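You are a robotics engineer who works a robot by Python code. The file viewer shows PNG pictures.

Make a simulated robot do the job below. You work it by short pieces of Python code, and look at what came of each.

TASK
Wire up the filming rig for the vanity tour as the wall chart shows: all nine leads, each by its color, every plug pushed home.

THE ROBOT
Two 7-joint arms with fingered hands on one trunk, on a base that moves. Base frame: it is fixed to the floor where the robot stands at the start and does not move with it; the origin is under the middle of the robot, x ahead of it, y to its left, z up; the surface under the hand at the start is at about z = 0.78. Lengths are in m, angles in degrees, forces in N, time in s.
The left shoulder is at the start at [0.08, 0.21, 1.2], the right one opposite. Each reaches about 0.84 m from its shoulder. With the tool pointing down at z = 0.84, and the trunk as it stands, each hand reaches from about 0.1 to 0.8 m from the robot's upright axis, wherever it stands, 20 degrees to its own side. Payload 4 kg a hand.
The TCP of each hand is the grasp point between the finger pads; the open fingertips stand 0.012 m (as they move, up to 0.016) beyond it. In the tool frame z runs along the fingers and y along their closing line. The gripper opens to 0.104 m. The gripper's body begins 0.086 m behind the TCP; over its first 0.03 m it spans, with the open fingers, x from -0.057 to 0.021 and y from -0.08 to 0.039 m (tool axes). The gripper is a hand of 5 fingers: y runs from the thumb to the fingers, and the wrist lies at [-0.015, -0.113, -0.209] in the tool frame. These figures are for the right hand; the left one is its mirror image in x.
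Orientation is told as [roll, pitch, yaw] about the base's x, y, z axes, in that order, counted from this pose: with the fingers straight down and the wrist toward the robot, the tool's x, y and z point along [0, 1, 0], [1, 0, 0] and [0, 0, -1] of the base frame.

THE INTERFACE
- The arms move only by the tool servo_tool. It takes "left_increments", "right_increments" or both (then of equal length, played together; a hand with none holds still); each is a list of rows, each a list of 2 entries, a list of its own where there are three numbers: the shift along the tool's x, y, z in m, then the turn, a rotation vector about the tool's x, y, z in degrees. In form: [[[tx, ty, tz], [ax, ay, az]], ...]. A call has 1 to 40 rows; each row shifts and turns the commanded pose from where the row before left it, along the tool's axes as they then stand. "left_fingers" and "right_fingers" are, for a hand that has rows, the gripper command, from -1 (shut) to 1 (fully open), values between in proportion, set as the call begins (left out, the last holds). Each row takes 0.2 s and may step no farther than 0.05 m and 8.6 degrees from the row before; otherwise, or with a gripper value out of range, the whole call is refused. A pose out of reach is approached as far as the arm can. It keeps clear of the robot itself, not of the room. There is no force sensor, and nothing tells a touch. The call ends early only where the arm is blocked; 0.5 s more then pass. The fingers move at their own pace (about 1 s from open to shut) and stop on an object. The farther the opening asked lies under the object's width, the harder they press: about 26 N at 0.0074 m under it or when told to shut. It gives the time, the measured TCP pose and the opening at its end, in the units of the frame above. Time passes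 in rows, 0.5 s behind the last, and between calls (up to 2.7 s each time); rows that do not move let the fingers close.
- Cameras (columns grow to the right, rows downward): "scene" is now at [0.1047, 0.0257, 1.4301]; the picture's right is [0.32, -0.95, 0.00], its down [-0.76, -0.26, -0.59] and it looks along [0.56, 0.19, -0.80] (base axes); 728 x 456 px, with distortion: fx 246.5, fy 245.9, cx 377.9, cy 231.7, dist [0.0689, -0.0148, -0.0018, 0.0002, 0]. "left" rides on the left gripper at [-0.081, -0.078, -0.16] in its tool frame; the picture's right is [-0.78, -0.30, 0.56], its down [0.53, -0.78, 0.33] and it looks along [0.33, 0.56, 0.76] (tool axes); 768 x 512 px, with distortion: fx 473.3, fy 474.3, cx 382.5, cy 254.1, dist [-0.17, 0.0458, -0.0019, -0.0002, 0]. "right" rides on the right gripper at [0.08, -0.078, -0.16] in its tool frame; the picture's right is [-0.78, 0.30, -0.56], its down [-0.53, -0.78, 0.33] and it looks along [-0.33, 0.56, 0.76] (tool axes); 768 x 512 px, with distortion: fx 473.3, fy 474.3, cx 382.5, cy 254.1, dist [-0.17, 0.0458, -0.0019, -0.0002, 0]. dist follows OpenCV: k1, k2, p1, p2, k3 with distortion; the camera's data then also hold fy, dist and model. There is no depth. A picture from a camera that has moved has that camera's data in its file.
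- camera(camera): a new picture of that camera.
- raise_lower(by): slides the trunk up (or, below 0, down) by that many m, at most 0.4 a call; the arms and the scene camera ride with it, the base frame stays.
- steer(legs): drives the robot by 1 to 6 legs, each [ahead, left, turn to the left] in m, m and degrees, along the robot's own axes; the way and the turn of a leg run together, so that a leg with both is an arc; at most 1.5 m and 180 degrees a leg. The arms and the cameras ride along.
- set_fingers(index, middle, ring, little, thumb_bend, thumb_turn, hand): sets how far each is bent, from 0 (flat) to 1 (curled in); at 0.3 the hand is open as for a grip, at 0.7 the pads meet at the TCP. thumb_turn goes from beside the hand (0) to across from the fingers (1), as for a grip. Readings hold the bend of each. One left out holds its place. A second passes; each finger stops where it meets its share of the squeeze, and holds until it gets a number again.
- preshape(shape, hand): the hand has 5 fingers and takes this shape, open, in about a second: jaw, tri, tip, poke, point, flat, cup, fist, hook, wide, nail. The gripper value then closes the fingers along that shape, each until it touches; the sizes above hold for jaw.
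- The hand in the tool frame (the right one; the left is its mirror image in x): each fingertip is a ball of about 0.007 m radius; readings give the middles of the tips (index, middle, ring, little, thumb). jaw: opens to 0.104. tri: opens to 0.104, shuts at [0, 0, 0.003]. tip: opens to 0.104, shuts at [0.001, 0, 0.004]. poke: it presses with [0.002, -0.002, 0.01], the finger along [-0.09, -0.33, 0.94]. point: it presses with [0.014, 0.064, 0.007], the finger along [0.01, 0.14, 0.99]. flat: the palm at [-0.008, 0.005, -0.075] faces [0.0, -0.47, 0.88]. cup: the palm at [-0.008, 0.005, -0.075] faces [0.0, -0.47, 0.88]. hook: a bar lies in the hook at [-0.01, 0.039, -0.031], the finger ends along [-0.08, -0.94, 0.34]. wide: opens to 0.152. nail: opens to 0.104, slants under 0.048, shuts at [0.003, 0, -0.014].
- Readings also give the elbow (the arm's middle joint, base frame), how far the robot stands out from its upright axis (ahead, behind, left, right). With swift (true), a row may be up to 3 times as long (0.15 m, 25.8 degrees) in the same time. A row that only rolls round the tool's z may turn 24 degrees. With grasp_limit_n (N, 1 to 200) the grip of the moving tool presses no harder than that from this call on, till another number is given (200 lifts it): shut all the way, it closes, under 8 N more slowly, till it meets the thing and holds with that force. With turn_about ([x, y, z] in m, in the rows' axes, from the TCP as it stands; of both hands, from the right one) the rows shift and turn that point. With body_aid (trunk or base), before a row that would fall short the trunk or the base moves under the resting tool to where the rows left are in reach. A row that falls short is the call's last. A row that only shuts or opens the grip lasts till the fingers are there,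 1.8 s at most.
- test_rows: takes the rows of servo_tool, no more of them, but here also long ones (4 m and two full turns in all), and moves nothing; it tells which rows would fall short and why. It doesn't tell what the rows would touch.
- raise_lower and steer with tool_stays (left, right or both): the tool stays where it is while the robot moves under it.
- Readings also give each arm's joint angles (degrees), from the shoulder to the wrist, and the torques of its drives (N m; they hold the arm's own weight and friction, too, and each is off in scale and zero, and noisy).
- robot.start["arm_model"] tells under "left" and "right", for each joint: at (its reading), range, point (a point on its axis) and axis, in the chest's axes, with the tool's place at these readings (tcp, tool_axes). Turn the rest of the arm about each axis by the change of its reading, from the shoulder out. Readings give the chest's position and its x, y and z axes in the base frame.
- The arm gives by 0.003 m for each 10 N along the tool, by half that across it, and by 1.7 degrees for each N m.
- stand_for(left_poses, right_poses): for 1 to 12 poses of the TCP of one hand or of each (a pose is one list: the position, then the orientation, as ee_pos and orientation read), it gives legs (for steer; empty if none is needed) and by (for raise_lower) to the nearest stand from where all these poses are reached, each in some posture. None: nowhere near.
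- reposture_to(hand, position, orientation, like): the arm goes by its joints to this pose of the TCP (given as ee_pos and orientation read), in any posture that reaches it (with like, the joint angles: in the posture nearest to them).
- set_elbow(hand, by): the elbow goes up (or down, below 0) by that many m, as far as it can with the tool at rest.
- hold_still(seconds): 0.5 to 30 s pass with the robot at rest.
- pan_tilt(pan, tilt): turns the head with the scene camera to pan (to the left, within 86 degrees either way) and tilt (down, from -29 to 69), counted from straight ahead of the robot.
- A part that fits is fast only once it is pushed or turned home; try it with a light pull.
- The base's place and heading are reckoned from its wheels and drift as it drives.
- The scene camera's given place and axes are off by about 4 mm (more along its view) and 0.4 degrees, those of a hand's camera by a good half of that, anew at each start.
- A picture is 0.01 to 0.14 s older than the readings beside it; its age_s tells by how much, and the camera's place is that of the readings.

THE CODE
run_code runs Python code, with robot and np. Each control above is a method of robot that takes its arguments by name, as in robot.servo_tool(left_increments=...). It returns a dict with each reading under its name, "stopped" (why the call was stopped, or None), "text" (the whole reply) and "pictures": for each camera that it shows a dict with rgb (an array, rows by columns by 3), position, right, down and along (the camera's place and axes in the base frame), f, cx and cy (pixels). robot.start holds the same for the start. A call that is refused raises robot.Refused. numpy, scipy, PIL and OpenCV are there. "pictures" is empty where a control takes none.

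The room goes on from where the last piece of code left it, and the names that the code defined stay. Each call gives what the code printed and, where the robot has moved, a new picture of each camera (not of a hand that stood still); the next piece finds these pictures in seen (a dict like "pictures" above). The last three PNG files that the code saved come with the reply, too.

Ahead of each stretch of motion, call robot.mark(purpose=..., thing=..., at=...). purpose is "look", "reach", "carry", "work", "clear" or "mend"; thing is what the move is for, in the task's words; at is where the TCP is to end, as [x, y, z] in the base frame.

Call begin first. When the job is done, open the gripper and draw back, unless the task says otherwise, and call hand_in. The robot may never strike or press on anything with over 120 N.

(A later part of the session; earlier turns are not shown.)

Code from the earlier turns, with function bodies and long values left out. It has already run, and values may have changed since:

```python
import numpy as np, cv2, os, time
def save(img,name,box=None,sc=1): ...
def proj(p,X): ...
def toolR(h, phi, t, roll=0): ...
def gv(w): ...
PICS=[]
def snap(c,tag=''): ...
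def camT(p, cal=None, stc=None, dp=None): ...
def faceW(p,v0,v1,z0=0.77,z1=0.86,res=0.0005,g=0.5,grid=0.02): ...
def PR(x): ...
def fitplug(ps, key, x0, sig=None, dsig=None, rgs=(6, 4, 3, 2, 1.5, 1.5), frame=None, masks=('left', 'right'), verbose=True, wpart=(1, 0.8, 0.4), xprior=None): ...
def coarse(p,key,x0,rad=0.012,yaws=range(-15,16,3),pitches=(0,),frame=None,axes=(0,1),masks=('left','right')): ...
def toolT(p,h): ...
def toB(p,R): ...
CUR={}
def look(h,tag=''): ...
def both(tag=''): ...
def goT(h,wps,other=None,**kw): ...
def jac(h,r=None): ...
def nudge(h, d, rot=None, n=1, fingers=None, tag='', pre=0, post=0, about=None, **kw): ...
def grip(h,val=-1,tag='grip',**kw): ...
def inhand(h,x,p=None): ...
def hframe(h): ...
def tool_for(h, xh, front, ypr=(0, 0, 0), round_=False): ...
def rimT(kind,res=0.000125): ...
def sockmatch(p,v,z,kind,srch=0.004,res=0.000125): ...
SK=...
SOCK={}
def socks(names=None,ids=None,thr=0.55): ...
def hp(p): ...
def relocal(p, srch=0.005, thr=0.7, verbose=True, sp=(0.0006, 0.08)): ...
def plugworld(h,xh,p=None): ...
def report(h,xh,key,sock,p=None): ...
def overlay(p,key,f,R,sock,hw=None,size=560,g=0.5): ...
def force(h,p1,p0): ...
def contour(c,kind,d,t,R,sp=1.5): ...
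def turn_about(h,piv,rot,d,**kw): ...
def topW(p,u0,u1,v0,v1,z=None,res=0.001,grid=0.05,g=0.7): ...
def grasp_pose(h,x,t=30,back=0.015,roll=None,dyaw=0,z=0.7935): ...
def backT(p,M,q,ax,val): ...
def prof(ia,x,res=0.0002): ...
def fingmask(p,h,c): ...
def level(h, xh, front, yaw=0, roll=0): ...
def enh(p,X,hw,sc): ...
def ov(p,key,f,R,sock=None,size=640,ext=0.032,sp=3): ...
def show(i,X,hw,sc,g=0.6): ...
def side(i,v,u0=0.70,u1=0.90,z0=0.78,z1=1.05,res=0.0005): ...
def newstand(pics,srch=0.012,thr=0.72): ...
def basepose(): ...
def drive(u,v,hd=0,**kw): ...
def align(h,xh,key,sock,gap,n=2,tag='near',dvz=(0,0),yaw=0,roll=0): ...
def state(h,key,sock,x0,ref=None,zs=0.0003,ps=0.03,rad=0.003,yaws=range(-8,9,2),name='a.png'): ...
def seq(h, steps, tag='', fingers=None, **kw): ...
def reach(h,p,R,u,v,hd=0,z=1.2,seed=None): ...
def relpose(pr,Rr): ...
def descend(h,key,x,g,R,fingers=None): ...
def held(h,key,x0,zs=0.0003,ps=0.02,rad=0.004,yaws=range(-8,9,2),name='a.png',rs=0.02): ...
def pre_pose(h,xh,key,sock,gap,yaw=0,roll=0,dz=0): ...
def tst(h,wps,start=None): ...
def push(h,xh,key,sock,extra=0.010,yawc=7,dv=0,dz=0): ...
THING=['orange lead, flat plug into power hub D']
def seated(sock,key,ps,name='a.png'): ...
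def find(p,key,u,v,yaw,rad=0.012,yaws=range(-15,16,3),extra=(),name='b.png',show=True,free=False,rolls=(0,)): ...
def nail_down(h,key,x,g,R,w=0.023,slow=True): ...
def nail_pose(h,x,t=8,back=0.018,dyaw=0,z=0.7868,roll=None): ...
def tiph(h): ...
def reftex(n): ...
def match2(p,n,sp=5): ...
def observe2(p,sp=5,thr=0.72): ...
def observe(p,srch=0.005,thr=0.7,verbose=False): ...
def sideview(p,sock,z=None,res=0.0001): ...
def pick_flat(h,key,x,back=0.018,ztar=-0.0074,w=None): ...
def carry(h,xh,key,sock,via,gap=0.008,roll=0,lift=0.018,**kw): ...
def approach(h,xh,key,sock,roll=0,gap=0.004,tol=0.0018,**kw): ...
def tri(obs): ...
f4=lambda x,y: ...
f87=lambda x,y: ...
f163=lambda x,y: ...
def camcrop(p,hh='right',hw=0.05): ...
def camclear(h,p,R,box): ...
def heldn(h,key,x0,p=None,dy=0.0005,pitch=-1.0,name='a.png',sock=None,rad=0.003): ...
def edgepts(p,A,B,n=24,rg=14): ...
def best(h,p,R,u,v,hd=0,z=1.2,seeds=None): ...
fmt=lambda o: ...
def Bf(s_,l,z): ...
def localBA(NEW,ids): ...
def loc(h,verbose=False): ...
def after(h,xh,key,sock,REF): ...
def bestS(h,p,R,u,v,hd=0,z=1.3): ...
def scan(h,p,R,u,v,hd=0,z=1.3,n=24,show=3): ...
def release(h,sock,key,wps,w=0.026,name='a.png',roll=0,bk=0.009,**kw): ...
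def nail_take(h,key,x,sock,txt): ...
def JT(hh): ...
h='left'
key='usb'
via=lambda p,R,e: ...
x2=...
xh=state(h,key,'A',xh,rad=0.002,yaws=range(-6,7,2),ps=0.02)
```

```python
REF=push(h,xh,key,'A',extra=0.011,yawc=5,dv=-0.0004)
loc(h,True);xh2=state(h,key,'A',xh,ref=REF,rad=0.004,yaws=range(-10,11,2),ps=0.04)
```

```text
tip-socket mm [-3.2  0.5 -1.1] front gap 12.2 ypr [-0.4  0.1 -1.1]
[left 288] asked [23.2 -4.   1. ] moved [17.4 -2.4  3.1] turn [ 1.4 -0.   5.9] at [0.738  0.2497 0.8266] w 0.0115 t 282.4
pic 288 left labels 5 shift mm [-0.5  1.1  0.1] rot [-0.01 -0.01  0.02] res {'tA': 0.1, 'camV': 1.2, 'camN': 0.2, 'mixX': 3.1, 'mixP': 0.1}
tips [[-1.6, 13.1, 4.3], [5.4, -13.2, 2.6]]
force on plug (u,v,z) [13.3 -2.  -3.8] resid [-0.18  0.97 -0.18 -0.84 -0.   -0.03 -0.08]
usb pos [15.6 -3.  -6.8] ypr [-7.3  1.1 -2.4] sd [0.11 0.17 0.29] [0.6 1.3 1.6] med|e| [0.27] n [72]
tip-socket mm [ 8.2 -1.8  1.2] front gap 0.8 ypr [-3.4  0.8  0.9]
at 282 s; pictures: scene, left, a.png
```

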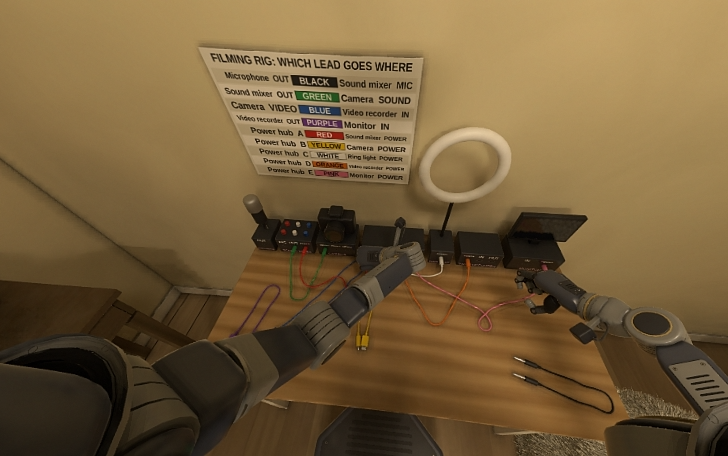

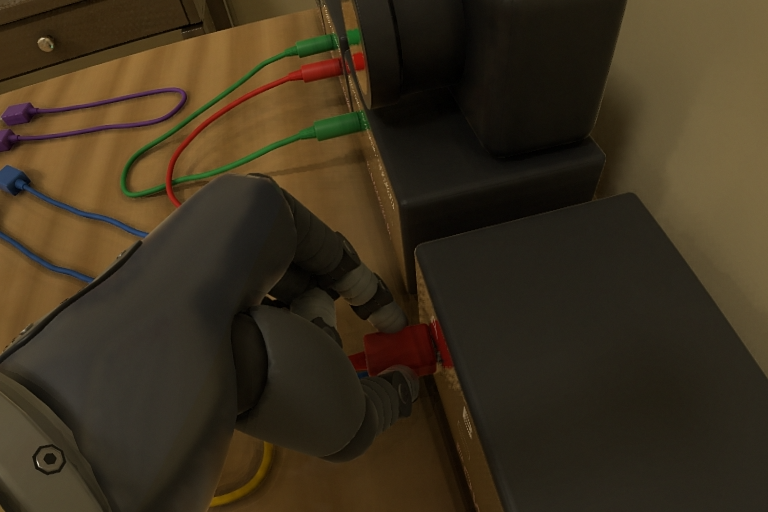

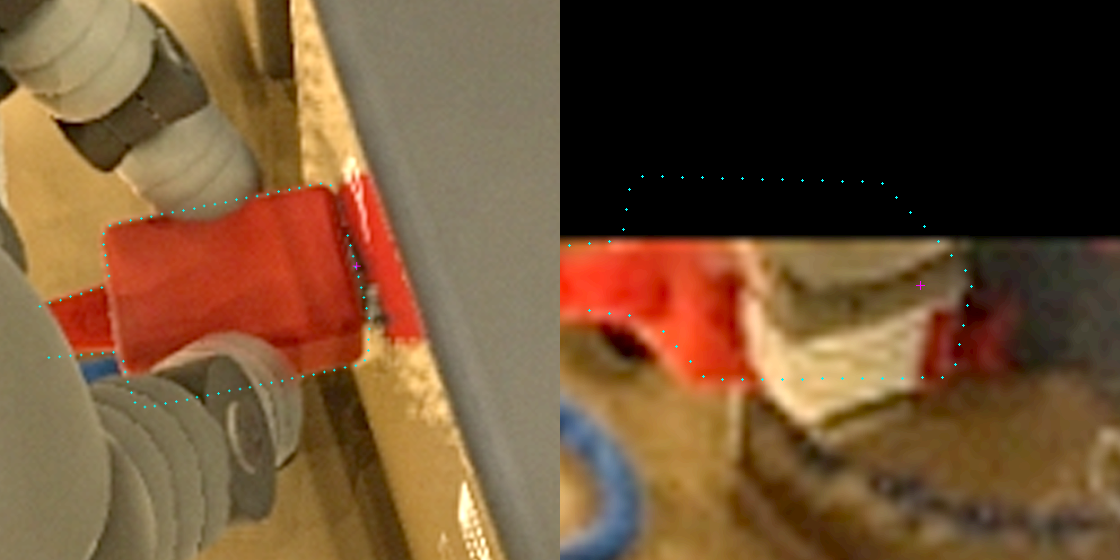

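```python
seq(h,[([0.0015,0,-0.0008],[0,0,3],2,SOCK['A']),([0,0,0],None,1),([-0.013,0,0],[0,0,-6],3,SOCK['A'])],tag='pull')
loc(h,True);xh2=state(h,key,'A',xh2,ref=REF,rad=0.005,yaws=range(-10,11,2),ps=0.04)
```

```text
[left 290] asked [-11.5   0.7  -0.8] moved [-3.  -1.1 -1. ] turn [-0.3 -0.2 -3.2] at [0.735  0.2486 0.8255] w 0.0116 t 284.0
pic 290 left labels 7 shift mm [-0.3  0.2 -0.4] rot [ 0.07 -0.07 -0.01] res {'tA': 3.5, 'tB': 3.6, 'camP': 0.3, 'camV': 0.2, 'camN': 0.3, 'mixX': 0.5, 'mixP': 0.1}
tips [[-1.6, 13.1, 4.3], [0.8, -14.1, 2.2]]
force on plug (u,v,z) [-4.3 -0.7  0.1] resid [ 0.16  0.16 -0.06  0.04  0.03 -0.01 -0.06]
usb pos [18.3 -0.9 -6.9] ypr [-0.5 -1.1 -1.9] sd [0.1  0.16 0.28] [0.5 1.2 1.5] med|e| [0.19] n [85]
tip-socket mm [ 8.  -1.5  0.3] front gap 1.0 ypr [ 0.1 -1.9  1.2]
at 284 s; pictures: scene, left, a.png
```

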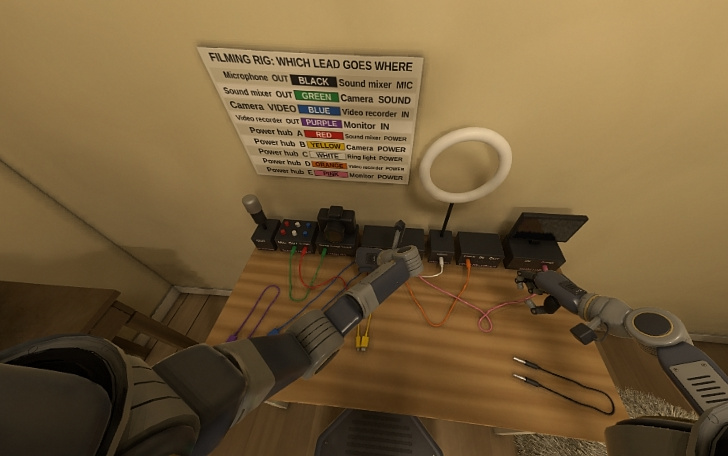

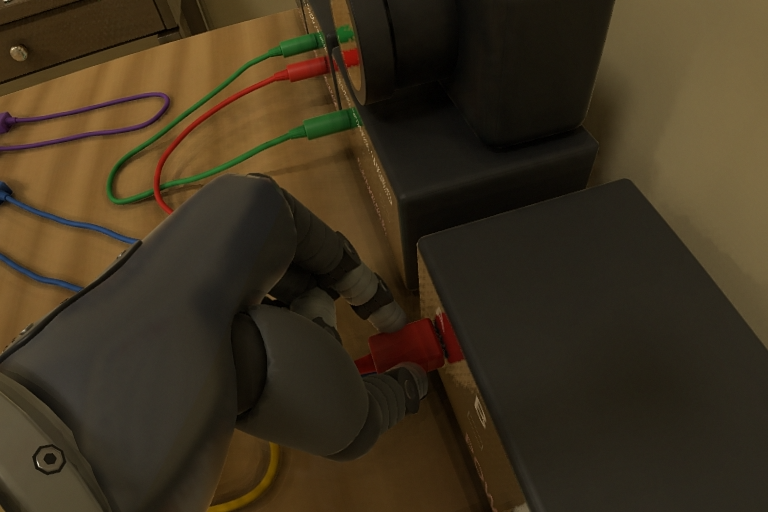

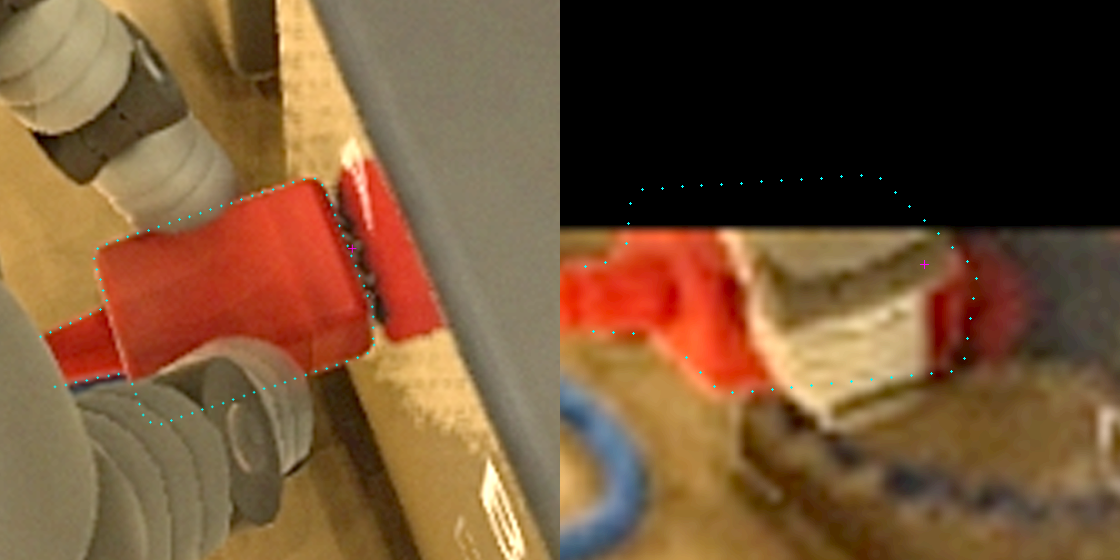

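```python
release(h,'A',key,lambda p,R:[(np.array([0.64,0.24,0.885]),toolR(h,-35,28,0))],w=0.028,bk=0.007)
s=snap('scene');save(topW(s,0.30,0.80,0.0,0.70,res=0.0007),'b.png')
```

```text
[left 292] rows 12 err mm [-2.8  1.4  0.3] deg 0.24 at [0.6372 0.2414 0.8853] w 0.0287 q [-14, 5, -20, 94, -36, -75, 102] elb [0.24 0.38 1.  ] t 287.7
usb pos [752.9 249.9 818.5] ypr [ 0.5 -1.  -0. ] sd [0.27 0.13 0.28] [0.5 1.4 1.2] med|e| [0.13] n [106]
SEATED A 752.9 labels [14]
at 288 s; pictures: scene, left, a.png, b.png
```

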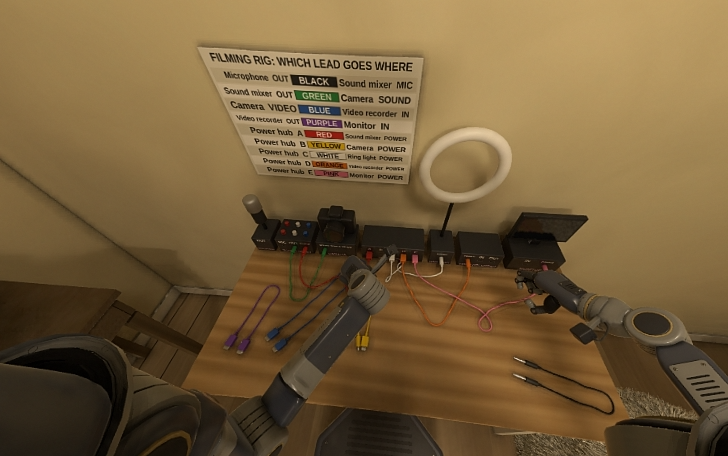

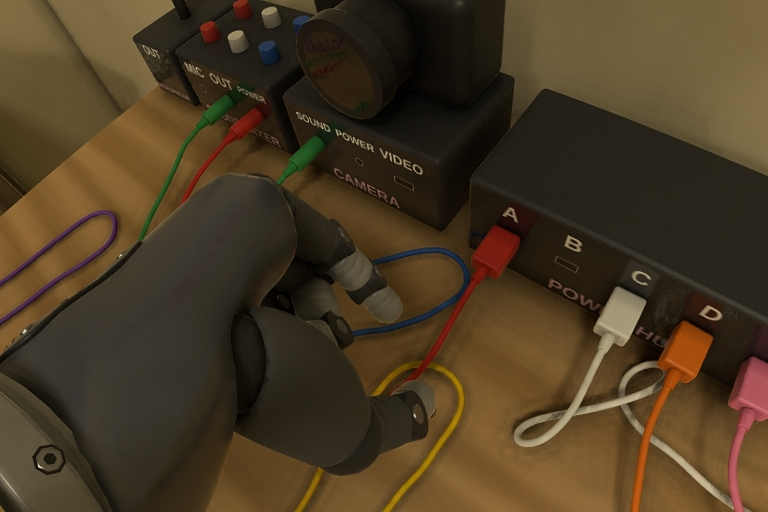

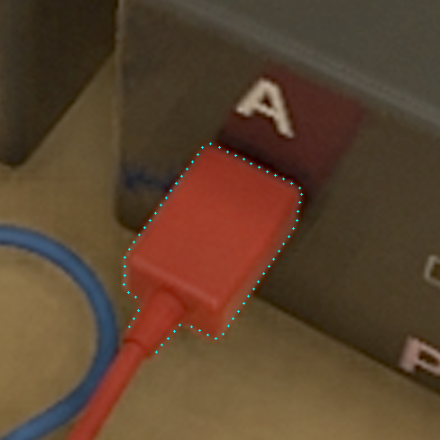

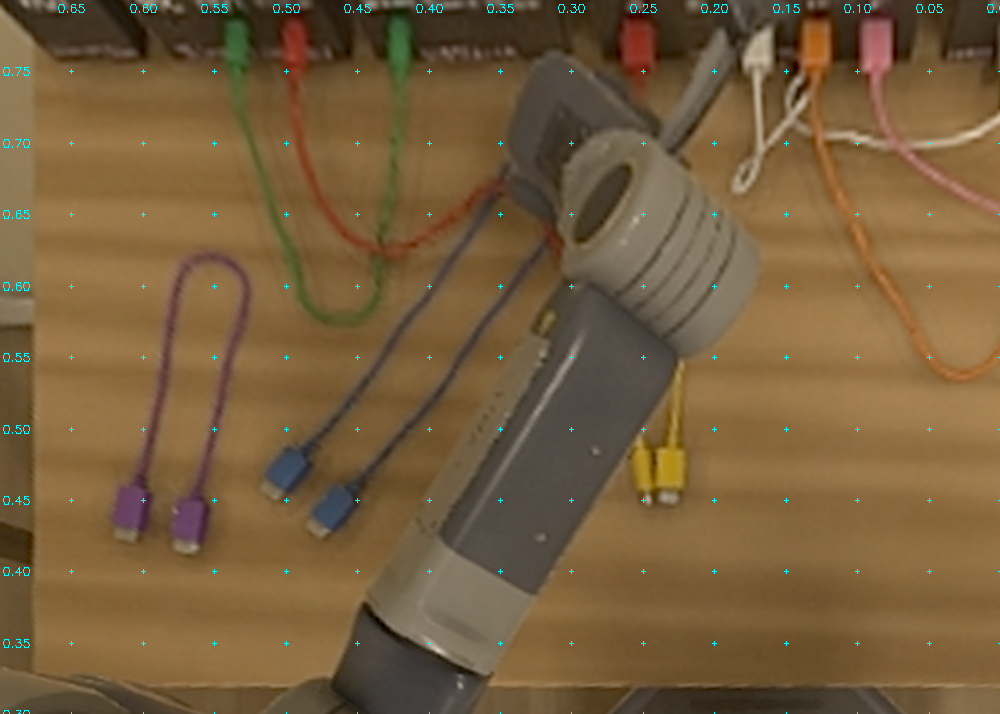

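```python
loc('right')
for sk in 'ACDE':
    out=[]
    for ps in ([CUR[h]],[CUR['right']],[PICS[276]],[PICS[235]]):
        if sk=='A' and ps[0]['id']<290: continue
        uv=proj(camT(ps[0]),SOCK[sk]+[-0.014,0,0])[0]
        if not(15<uv[0]<753 and 15<uv[1]<497): continue
        xw,_,im=fitplug(ps,'usb',np.r_[SOCK[sk]+[-0.0008,0,0],0,0,0],sig=[.005,.0003,.0002,.05,.03,.05],rgs=(3,2,1.5,1.2),verbose=False);out.append((ps[0]['id'],round(xw[0]*1e3,1),np.degrees(xw[3:]).round(1).tolist()))
    print(sk,out)
save(np.hstack([sideview(CUR[h],sk,z=0.8186+0.006) for sk in 'ACDE']),'a.png')
save(np.hstack([sideview(PICS[276],sk,z=0.8186+0.006) for sk in 'CDE']+[sideview(PICS[290],'A',z=0.8246)]),'b.png')
```

```text
A [(292, np.float64(752.9), [0.5, -1.0, 0.0])]
C [(292, np.float64(753.4), [0.6, -1.0, -0.3]), (293, np.float64(753.3), [0.8, -1.8, 2.5]), (276, np.float64(753.1), [0.2, -0.8, -3.0]), (235, np.float64(753.3), [0.4, -0.4, 0.8])]
D [(292, np.float64(753.2), [-1.5, -0.6, 2.1]), (293, np.float64(752.9), [-1.4, -0.8, 3.3]), (276, np.float64(753.1), [-1.1, -1.0, -1.0]), (235, np.float64(753.1), [-1.6, -0.5, 1.1])]
E [(293, np.float64(753.8), [0.1, -0.9, 1.2]), (276, np.float64(753.7), [0.9, -0.4, -3.6])]
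at 288 s; pictures: a.png, b.png
```

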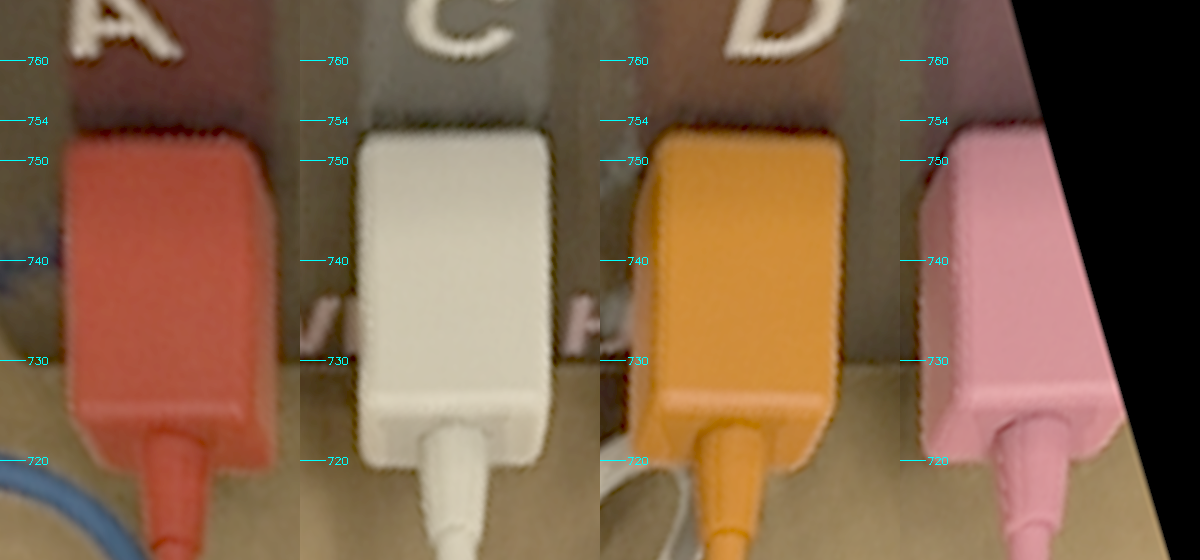

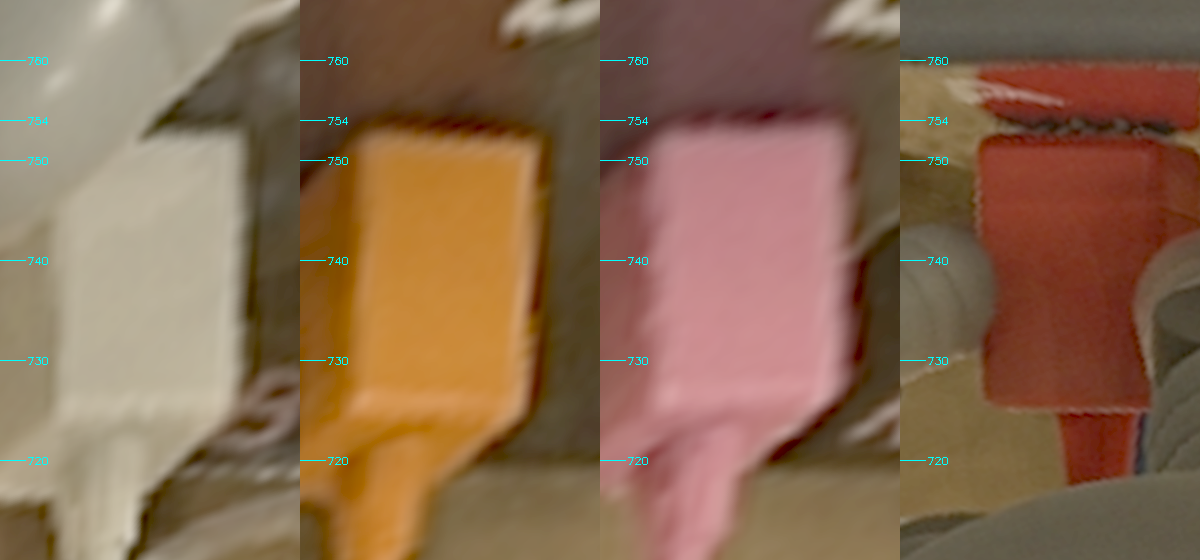

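```python
THING[0]='yellow lead, flat plug into Power hub B'
Rg=toolR(h,-179,30,1.5)
W=[(np.array([0.57,0.235,0.885]),toolR(h,-105,28,0)),(np.array([0.515,0.233,0.835]),Rg,0.025)]
robot.mark(purpose="reach",thing='yellow lead, flat plug',at=toB(np.array([0.475,0.23,0.7925]),Rg)[0].tolist())
print(tst(h,W+[(np.array([0.475,0.24,0.7925]),Rg)]))
r=goT(h,W,fingers=gv(0.030),tag='hover');print(loc(h,True))
save(topW(CUR[h],0.42,0.60,0.15,0.33,res=0.00025,grid=0.02),'a.png')
```

```text
(22, True, 'every row is in reach')
[left 295] rows 21 err mm [-1.1 -0.7 -2.7] deg 0.33 at [0.5139 0.2323 0.8323] w 0.0279 q [-1, 23, -4, 62, 44, -106, -71] elb [0.33 0.38 1.01] t 292.3
pic 295 left labels 4 shift mm [0.8 0.7 0.4] rot [ 0.01 -0.15 -0.07] res {'ringN': 0.2, 'recI': 0.1, 'recO': 0.2, 'recV': 0.1}
4
at 292 s; pictures: scene, left, a.png
```

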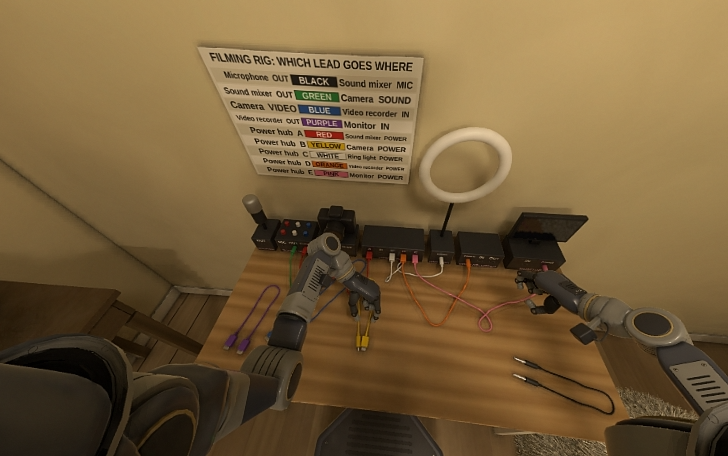

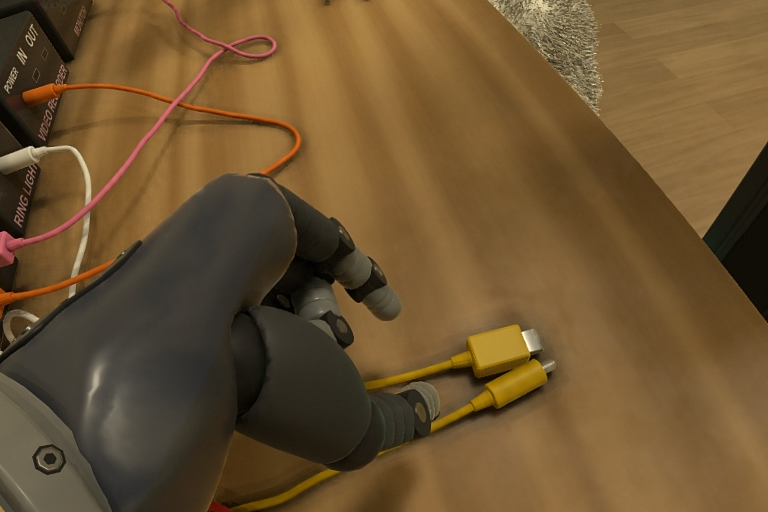

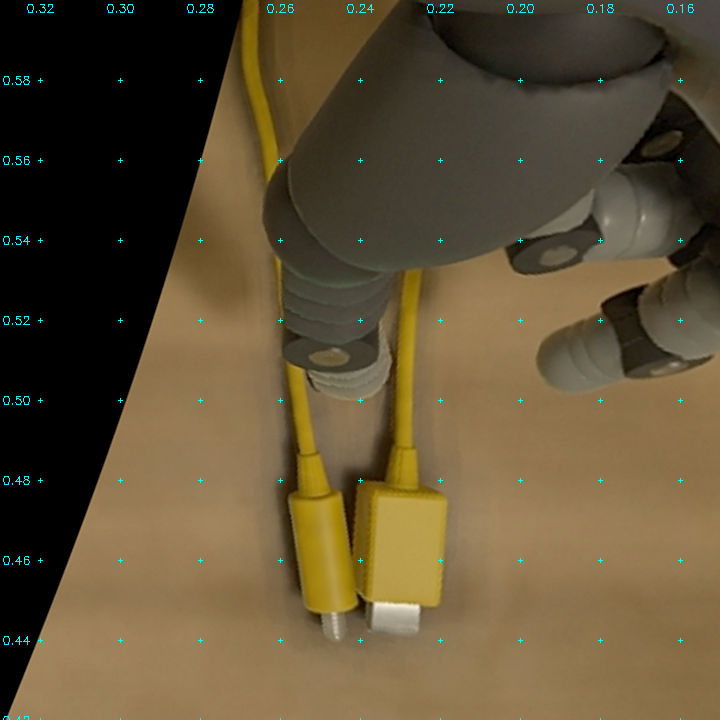

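```python
x=find(CUR[h],'usb',0.4505,0.2305,177,rad=0.004,yaws=range(-6,7,2),name='b.png')
def dpc(h):
    p0=dict(CUR[h]);p0['dp']=np.zeros(6);return hp(CUR[h])[0]-hp(p0)[0]
c_=dpc(h);g,R=grasp_pose(h,x,back=0.018,z=0.7937)
d_=np.array([np.cos(x[3]),np.sin(x[3]),0]);r_=np.array([d_[1],-d_[0],0])   # r_: thumb side
Wd=[(g-0.040*d_-0.0135*r_+[0,0,0.018],R,0.012),(g-0.038*d_-0.0135*r_,R,0.008),(g-0.025*d_+0.009*r_,R,0.008),(g-0.012*d_+0.004*r_,R,0.007),(g+0.001*r_,R,0.006)]
REF=CUR[h];r=goT(h,[(w[0]-c_,)+w[1:] for w in Wd],fingers=gv(0.040),tag='wedge');loc(h);force(h,CUR[h],REF)
print((np.array(r['left_fingertips'])[[0,4]]*1e3).tolist())
x=find(CUR[h],'usb',x[0],x[1],np.degrees(x[3]),rad=0.006,yaws=range(-9,10,3),name='a.png');print((inhand(h,x)[:3]*1e3).round(1),np.degrees(inhand(h,x)[3:]).round(1))
```

```text
usb pos [450.8 231.7 784.7] ypr [176.1   0.3  -0.2] sd [0.11 0.14 0.28] [0.4 0.7 0.8] med|e| [0.17] n [165]
[left 297] rows 13 err mm [-0.1 -0.   0.8] deg 0.32 at [0.4693 0.2309 0.7941] w 0.04 q [-2, 17, -6, 61, 43, -103, -76] elb [0.3  0.38 1.  ] t 295.4
force on plug (u,v,z) [-1.5 -0.7 -0.5] resid [ 0.19 -0.69  0.41  0.31  0.04  0.03 -0.  ]
[[0.0, 26.700000000000003, 3.9], [-0.4, -28.6, 1.3]]
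usb pos [443.1 228.6 784.9] ypr [175.5   0.5  -0.5] sd [0.34 0.15 0.28] [0.5 0.8 0.8] med|e| [0.26] n [132]
[27.2  4.3 -9.8] [-0.7  0.7 -1.9]
at 296 s; pictures: scene, left, b.png, a.png
```

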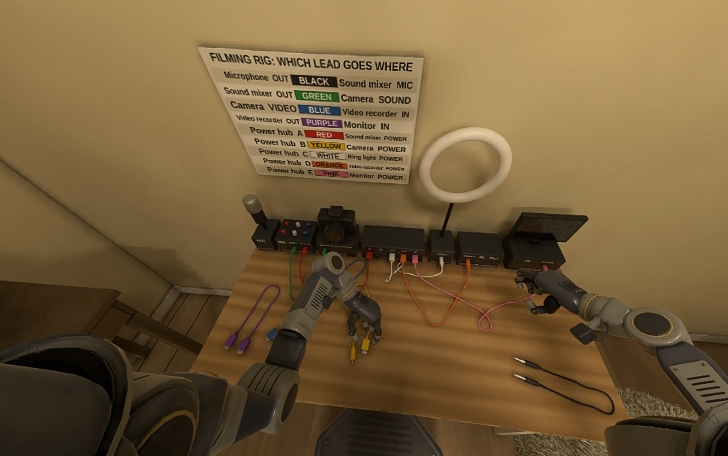

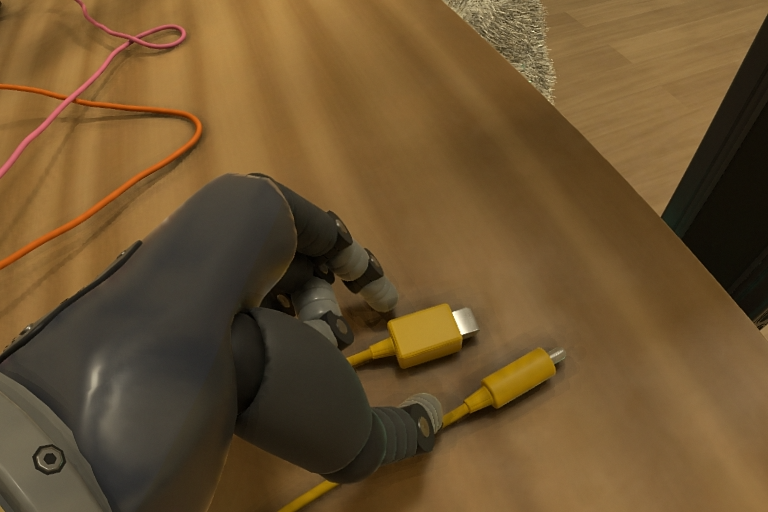

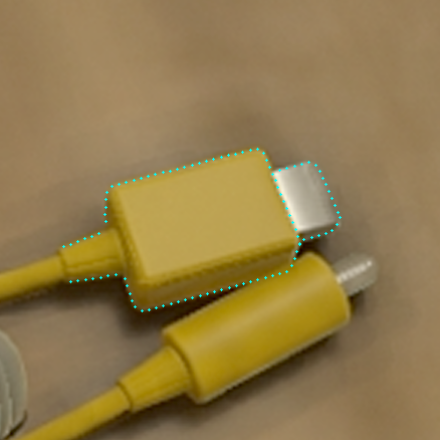

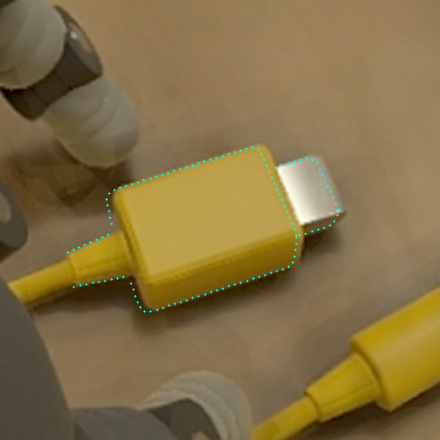

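```python
x=find(CUR[h],'usb',x[0]-0.001,x[1],np.degrees(x[3]),rad=0.003,yaws=range(-4,5,2),show=False)
g,R=grasp_pose(h,x,back=0.0185,z=0.7921);p,_=hp(CUR[h]);REF=CUR[h]
nudge(h,g-p,n=2,fingers=gv(0.031),tag='at');loc(h);force(h,CUR[h],REF)
x,_,im=fitplug([CUR[h]],key,x,sig=[.01,.01,.0002,.3,.01,.01],rgs=(3,2,1.5));xh=inhand(h,x);print('in hand',(xh[:3]*1e3).round(1),np.degrees(xh[3:]).round(1))
assert xh[2]>-0.0088 and abs(xh[1])<0.004
grip(h,grasp_limit_n=200);loc(h);xh=held(h,key,inhand(h,x))
```

```text
usb pos [442.  228.8 785. ] ypr [175.5   0.7  -0.3] sd [0.07 0.14 0.26] [0.3 0.6 0.8] med|e| [0.21] n [204]
[left 299] moved mm [-7.2 -5.5 -0.6] turn [ 0.1 -0.   0. ] at [0.4621 0.2254 0.7936] w 0.0272 tq [0.26, 8.15, 0.19, 4.29, 0.4, -0.39, -0.33] t 296.8
force on plug (u,v,z) [ 0.5  0.9 -2.3] resid [-0.02  0.44 -0.17 -0.3  -0.   -0.02  0.  ]
usb pos [442.9 226.9 785.1] ypr [175.4   0.8  -0.4] sd [0.07 0.11 0.19] [0.3 0.5 0.6] med|e| [0.26] n [173]
in hand [20.5  0.1 -9. ] [-0.8  1.  -1.8]
Traceback (most recent call last):
  File "code185", line 6, in <module>
    assert xh[2]>-0.0088 and abs(xh[1])<0.004
           ^^^^^^^^^^^^^^^^^^^^^^^^^^^^^^^^^^
AssertionError
at 297 s; pictures: scene, left
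```

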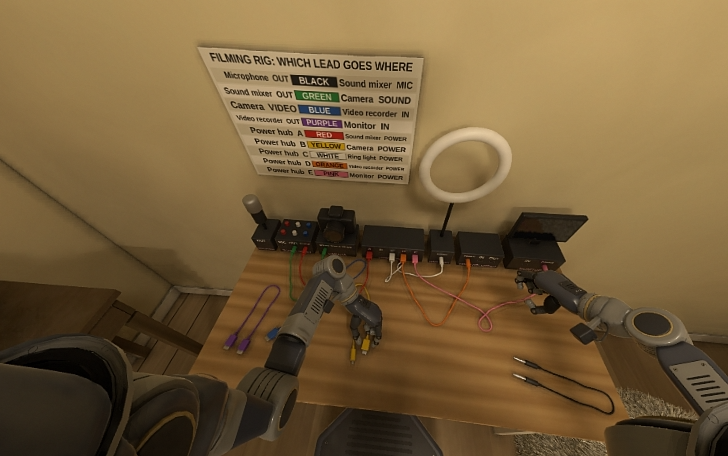

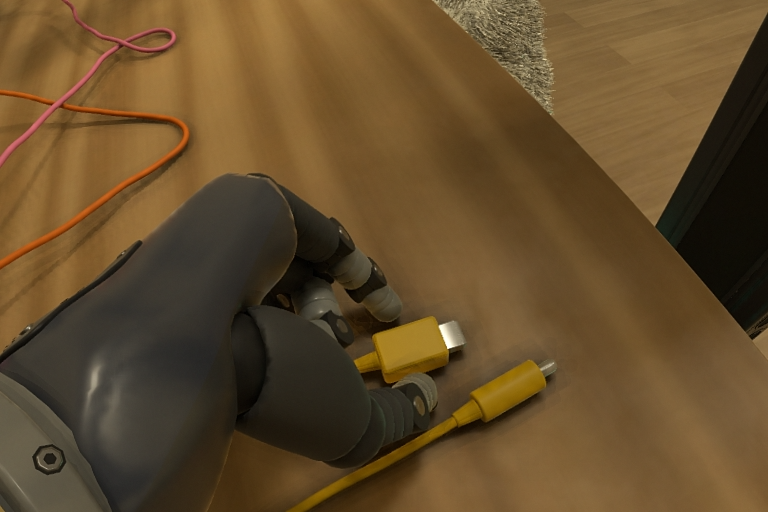

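```python
nudge(h,[0,0,-0.0016],tag='at');loc(h);force(h,CUR[h],REF)
x,_,im=fitplug([CUR[h]],key,x,sig=[.01,.01,.0002,.3,.01,.01],rgs=(3,2,1.5));xh=inhand(h,x);print('in hand',(xh[:3]*1e3).round(1),np.degrees(xh[3:]).round(1));tiph(h)
assert xh[2]>-0.0088
grip(h,grasp_limit_n=200);loc(h);xh=held(h,key,inhand(h,x))
```

```text
[left 301] moved mm [-0.4  0.2 -2.2] turn [0.  0.  0.1] at [0.4618 0.2255 0.7914] w 0.031 tq [0.14, 7.53, -0.09, 3.32, 0.02, -0.06, -0.45] t 297.3
force on plug (u,v,z) [ 0.4  0.6 -6. ] resid [-0.05  0.77 -0.25 -0.55  0.01 -0.05 -0.03]
usb pos [442.6 228.4 785.1] ypr [175.5   0.8  -0.4] sd [0.06 0.1  0.19] [0.3 0.4 0.6] med|e| [0.18] n [181]
in hand [20.5 -1.3 -6.7] [-0.8  1.  -1.8]
tip heights [0.7893, 0.7895] [0.14, 7.53, -0.09, 3.32, 0.02, -0.06, -0.45]
[left 303] w 0.0096 tips [[-0.7, 11.2, 4.2], [-2.7, -16.9, 3.8]] at [0.461  0.2262 0.7915] tq [-0.2, 7.14, -0.08, 3.91, 0.74, -0.05, -0.4] t 298.8
usb pos [22.2 -2.9 -6.7] ypr [ 0.6  1.4 -1.9] sd [0.07 0.14 0.27] [0.4 0.6 1. ] med|e| [0.13] n [127]
   tips [[-0.7, 11.2, 4.2], [-2.7, -16.9, 3.8]]
at 299 s; pictures: scene, left, a.png
```

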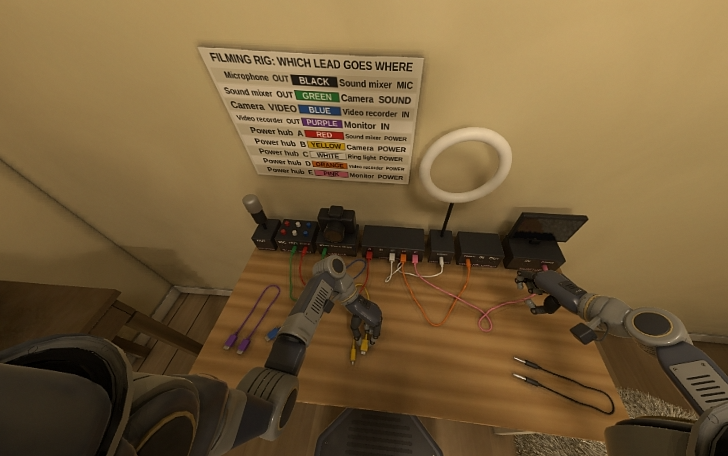

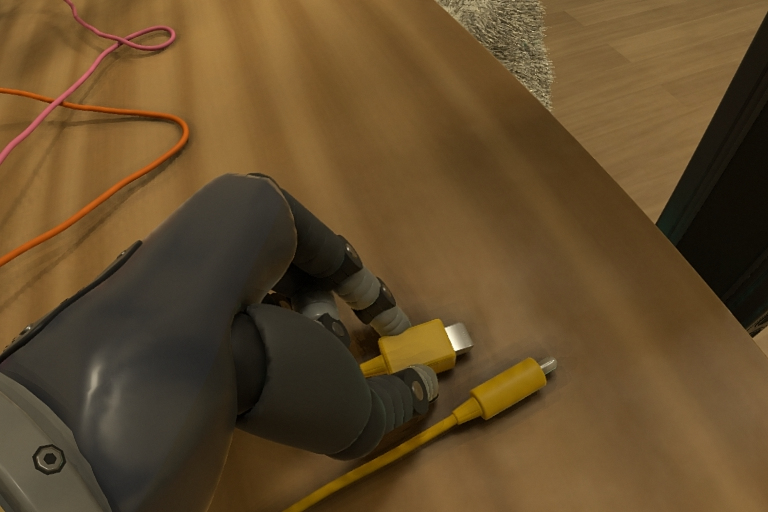

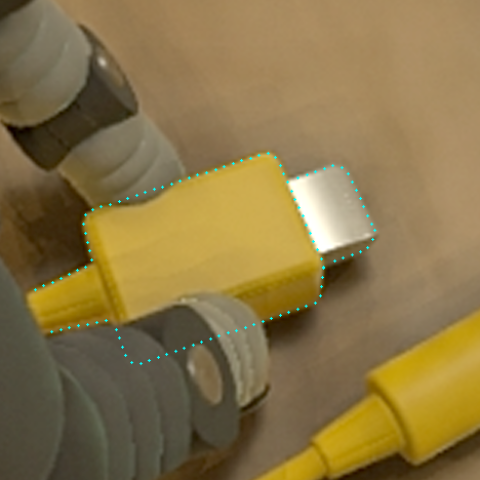

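```python
via=lambda p,R,e:[(np.array([0.49,0.20,0.865]),toolR(h,-150,28,0)),(np.array([0.56,0.17,0.89]),toolR(h,-80,28,0)),(np.array([0.66,0.20,0.885]),toolR(h,-14,30,0))]
carry(h,xh,key,'B',via,gap=0.011);loc(h)
xh=state(h,key,'B',xh)
```

```text
[left 305] rows 30 err mm [0.6 3.5 0.4] deg 0.08 at [0.7122 0.2167 0.8252] w 0.0101 q [-28, 37, -25, 42, -33, -88, 151] elb [0.38 0.31 1.05] t 305.3
pic 305 left labels 8 shift mm [ 0.1 -0.5  0.1] rot [ 0.08 -0.02  0.  ] res {'tA': 0.1, 'tB': 0.2, 'tC': 0.1, 'camP': 1.5, 'camV': 1.2, 'camN': 0.3, 'mixX': 0.1, 'camS': 0.2}
tips [[-1.4, 11.0, 4.5], [-2.7, -16.9, 3.8]]
usb pos [22.7 -3.6 -6.5] ypr [-2.1  0.1 -1.7] sd [0.07 0.13 0.28] [0.4 0.7 1.4] med|e| [0.17] n [127]
tip-socket mm [-9.8  2.2  1. ] front gap 18.8 ypr [-2.7 -1.3  0.3]
at 305 s; pictures: scene, left, a.png
```

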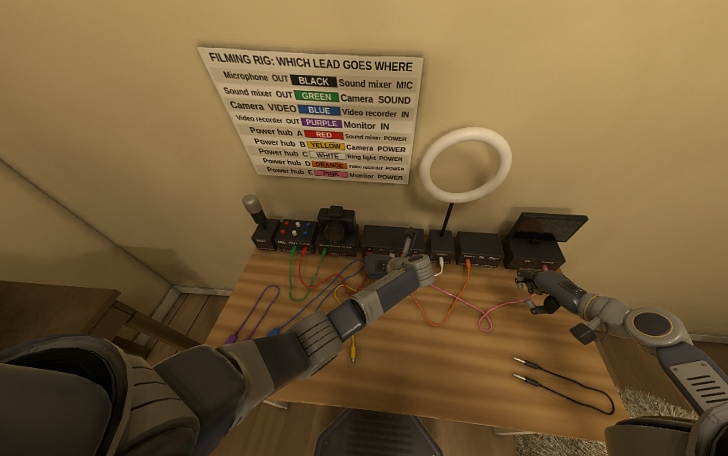

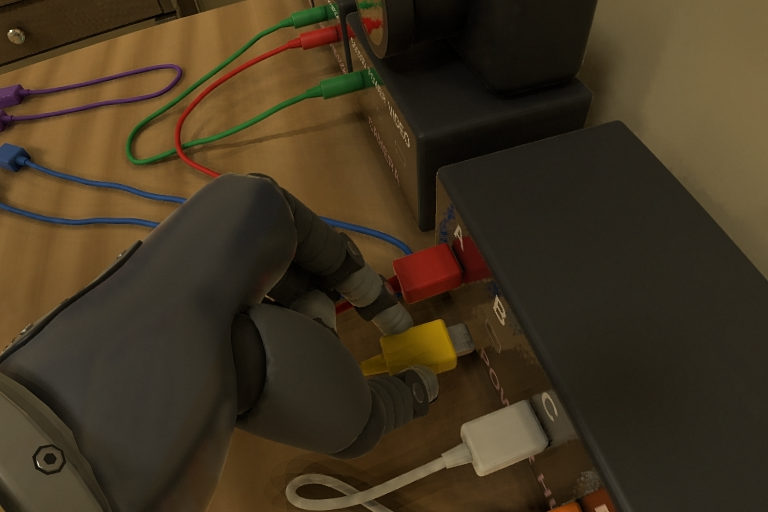

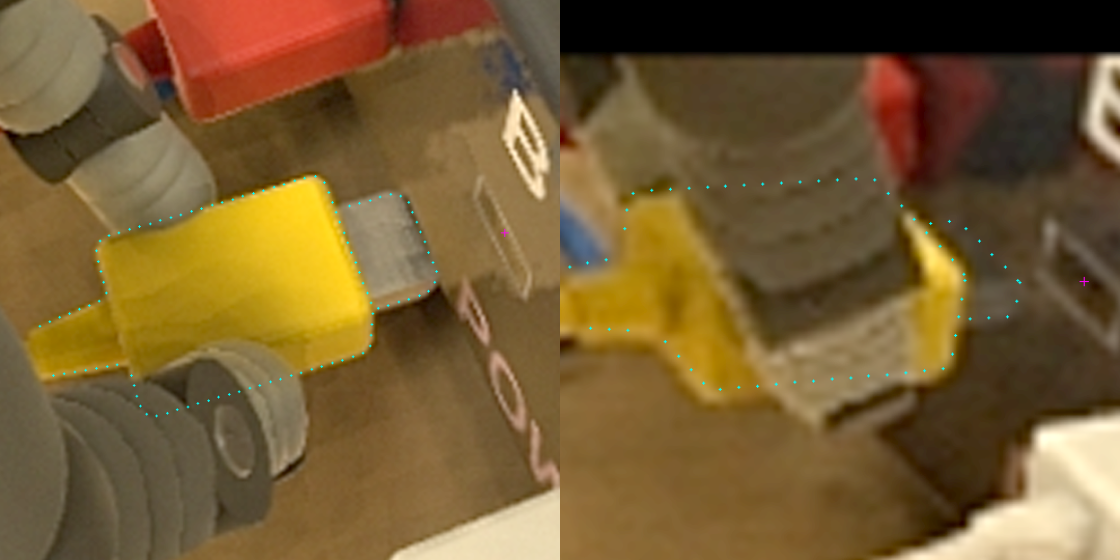

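```python
def stereo(h,xh,key,sock,zs=0.001):
    m=CUR[h]['mate']
    x2,_,im=fitplug([CUR[h],m],key,xh,sig=[.005,.005,zs,.3,.04,.03],rgs=(2,1.5,1.2),frame=lambda _:hframe(h)(CUR[h]));report(h,x2,key,sock);return x2
xh=stereo(h,xh,key,'B')
robot.mark(purpose="work",thing=THING[0],at=toB(SOCK['B']+[-0.02,0,0.007],np.eye(3))[0].tolist())
align(h,xh,key,'B',0.0035,n=2,dvz=(-0.0003,0.0003));loc(h,True)
xh=state(h,key,'B',xh,rad=0.002,yaws=range(-6,7,2),ps=0.02)
```

```text
usb pos [22.8 -3.6 -6.1] ypr [-2.5 -2.1 -1.3] sd [0.08 0.16 0.34] [0.5 0.9 1.4] med|e| [0.22, 0.31] n [129, 39]
tip-socket mm [-9.7  2.   1.7] front gap 18.7 ypr [-3.2 -3.5  0.8]
align by mm [ 6.4 -4.   0.5] rot [-0.7  3.5  3.2]
[left 307] moved mm [ 6.7 -7.9  1. ] turn [-0.9  3.3  3.1] at [0.719  0.2089 0.8262] w 0.011 tq [0.42, 12.81, -0.25, 4.9, -0.93, -0.47, -0.32] t 306.2
pic 307 left labels 5 shift mm [0.1 0.3 0. ] rot [ 0.02 -0.    0.  ] res {'tA': 3.6, 'camP': 0.2, 'camV': 1.9, 'camN': 2.3, 'mixX': 2.0}
tips [[-1.4, 11.0, 4.5], [-3.4, -17.4, 2.5]]
usb pos [23.  -3.6 -5.9] ypr [-2.7 -1.8 -1.6] sd [0.08 0.14 0.28] [0.4 0.7 1.4] med|e| [0.12] n [128]
tip-socket mm [-3.  -3.7  1. ] front gap 12.0 ypr [-0.3  0.1 -0.7]
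at 306 s; pictures: scene, left, a.png
```

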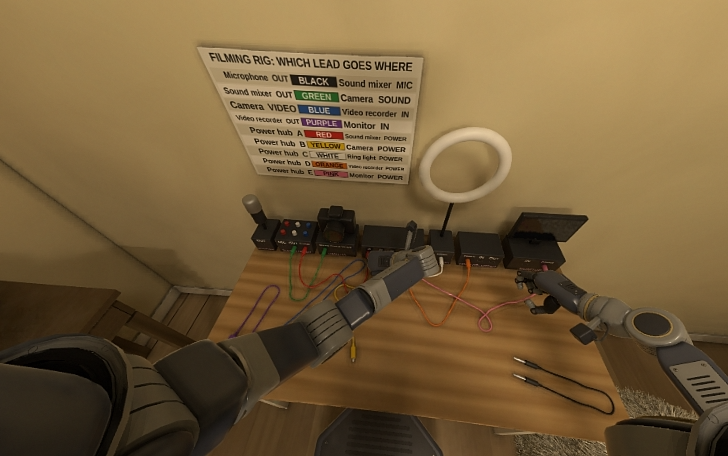

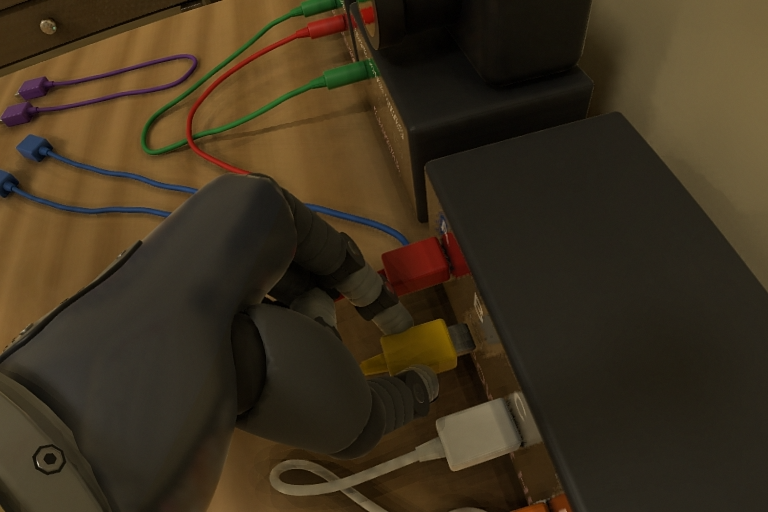

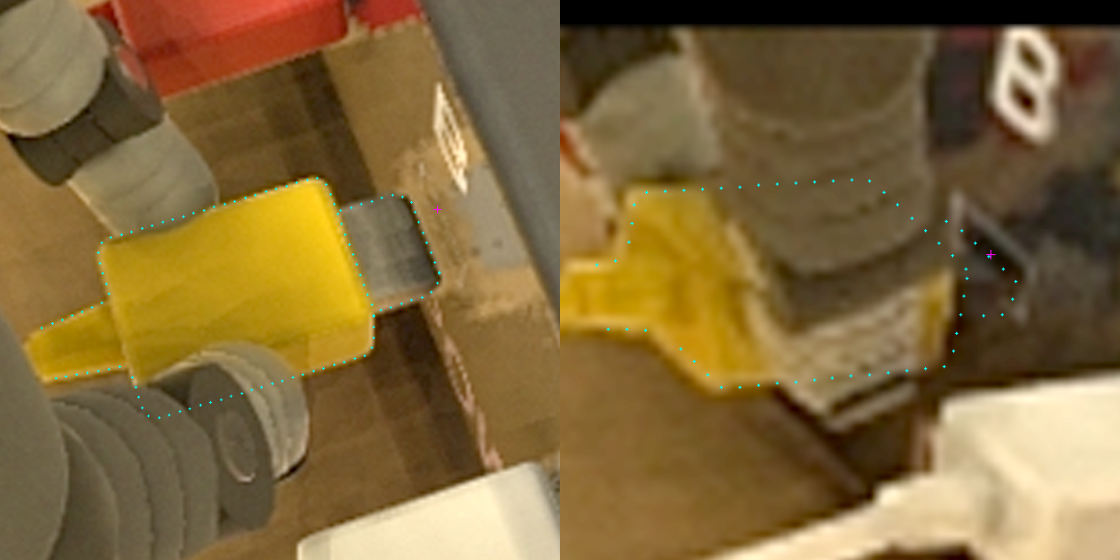

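```python
nudge(h,[0,0.0033,-0.0007],n=2,tag='near');loc(h)
xh=state(h,key,'B',xh,rad=0.002,yaws=range(-4,5,2),ps=0.02)
```

```text
[left 309] moved mm [ 0.2  3.  -2.1] turn [ 0.  -0.1 -0.1] at [0.7192 0.2119 0.8241] w 0.0109 tq [0.12, 13.71, 0.02, 4.53, -0.9, -0.4, -0.25] t 306.9
tips [[-1.4, 11.0, 4.5], [-3.4, -17.4, 2.5]]
usb pos [23.5 -3.  -5.6] ypr [ 0.1 -0.9 -2. ] sd [0.07 0.14 0.27] [0.4 0.6 1.4] med|e| [0.18] n [127]
tip-socket mm [-2.3  1.7 -0.3] front gap 11.3 ypr [ 2.5  0.9 -0.9]
at 307 s; pictures: scene, left, a.png
```

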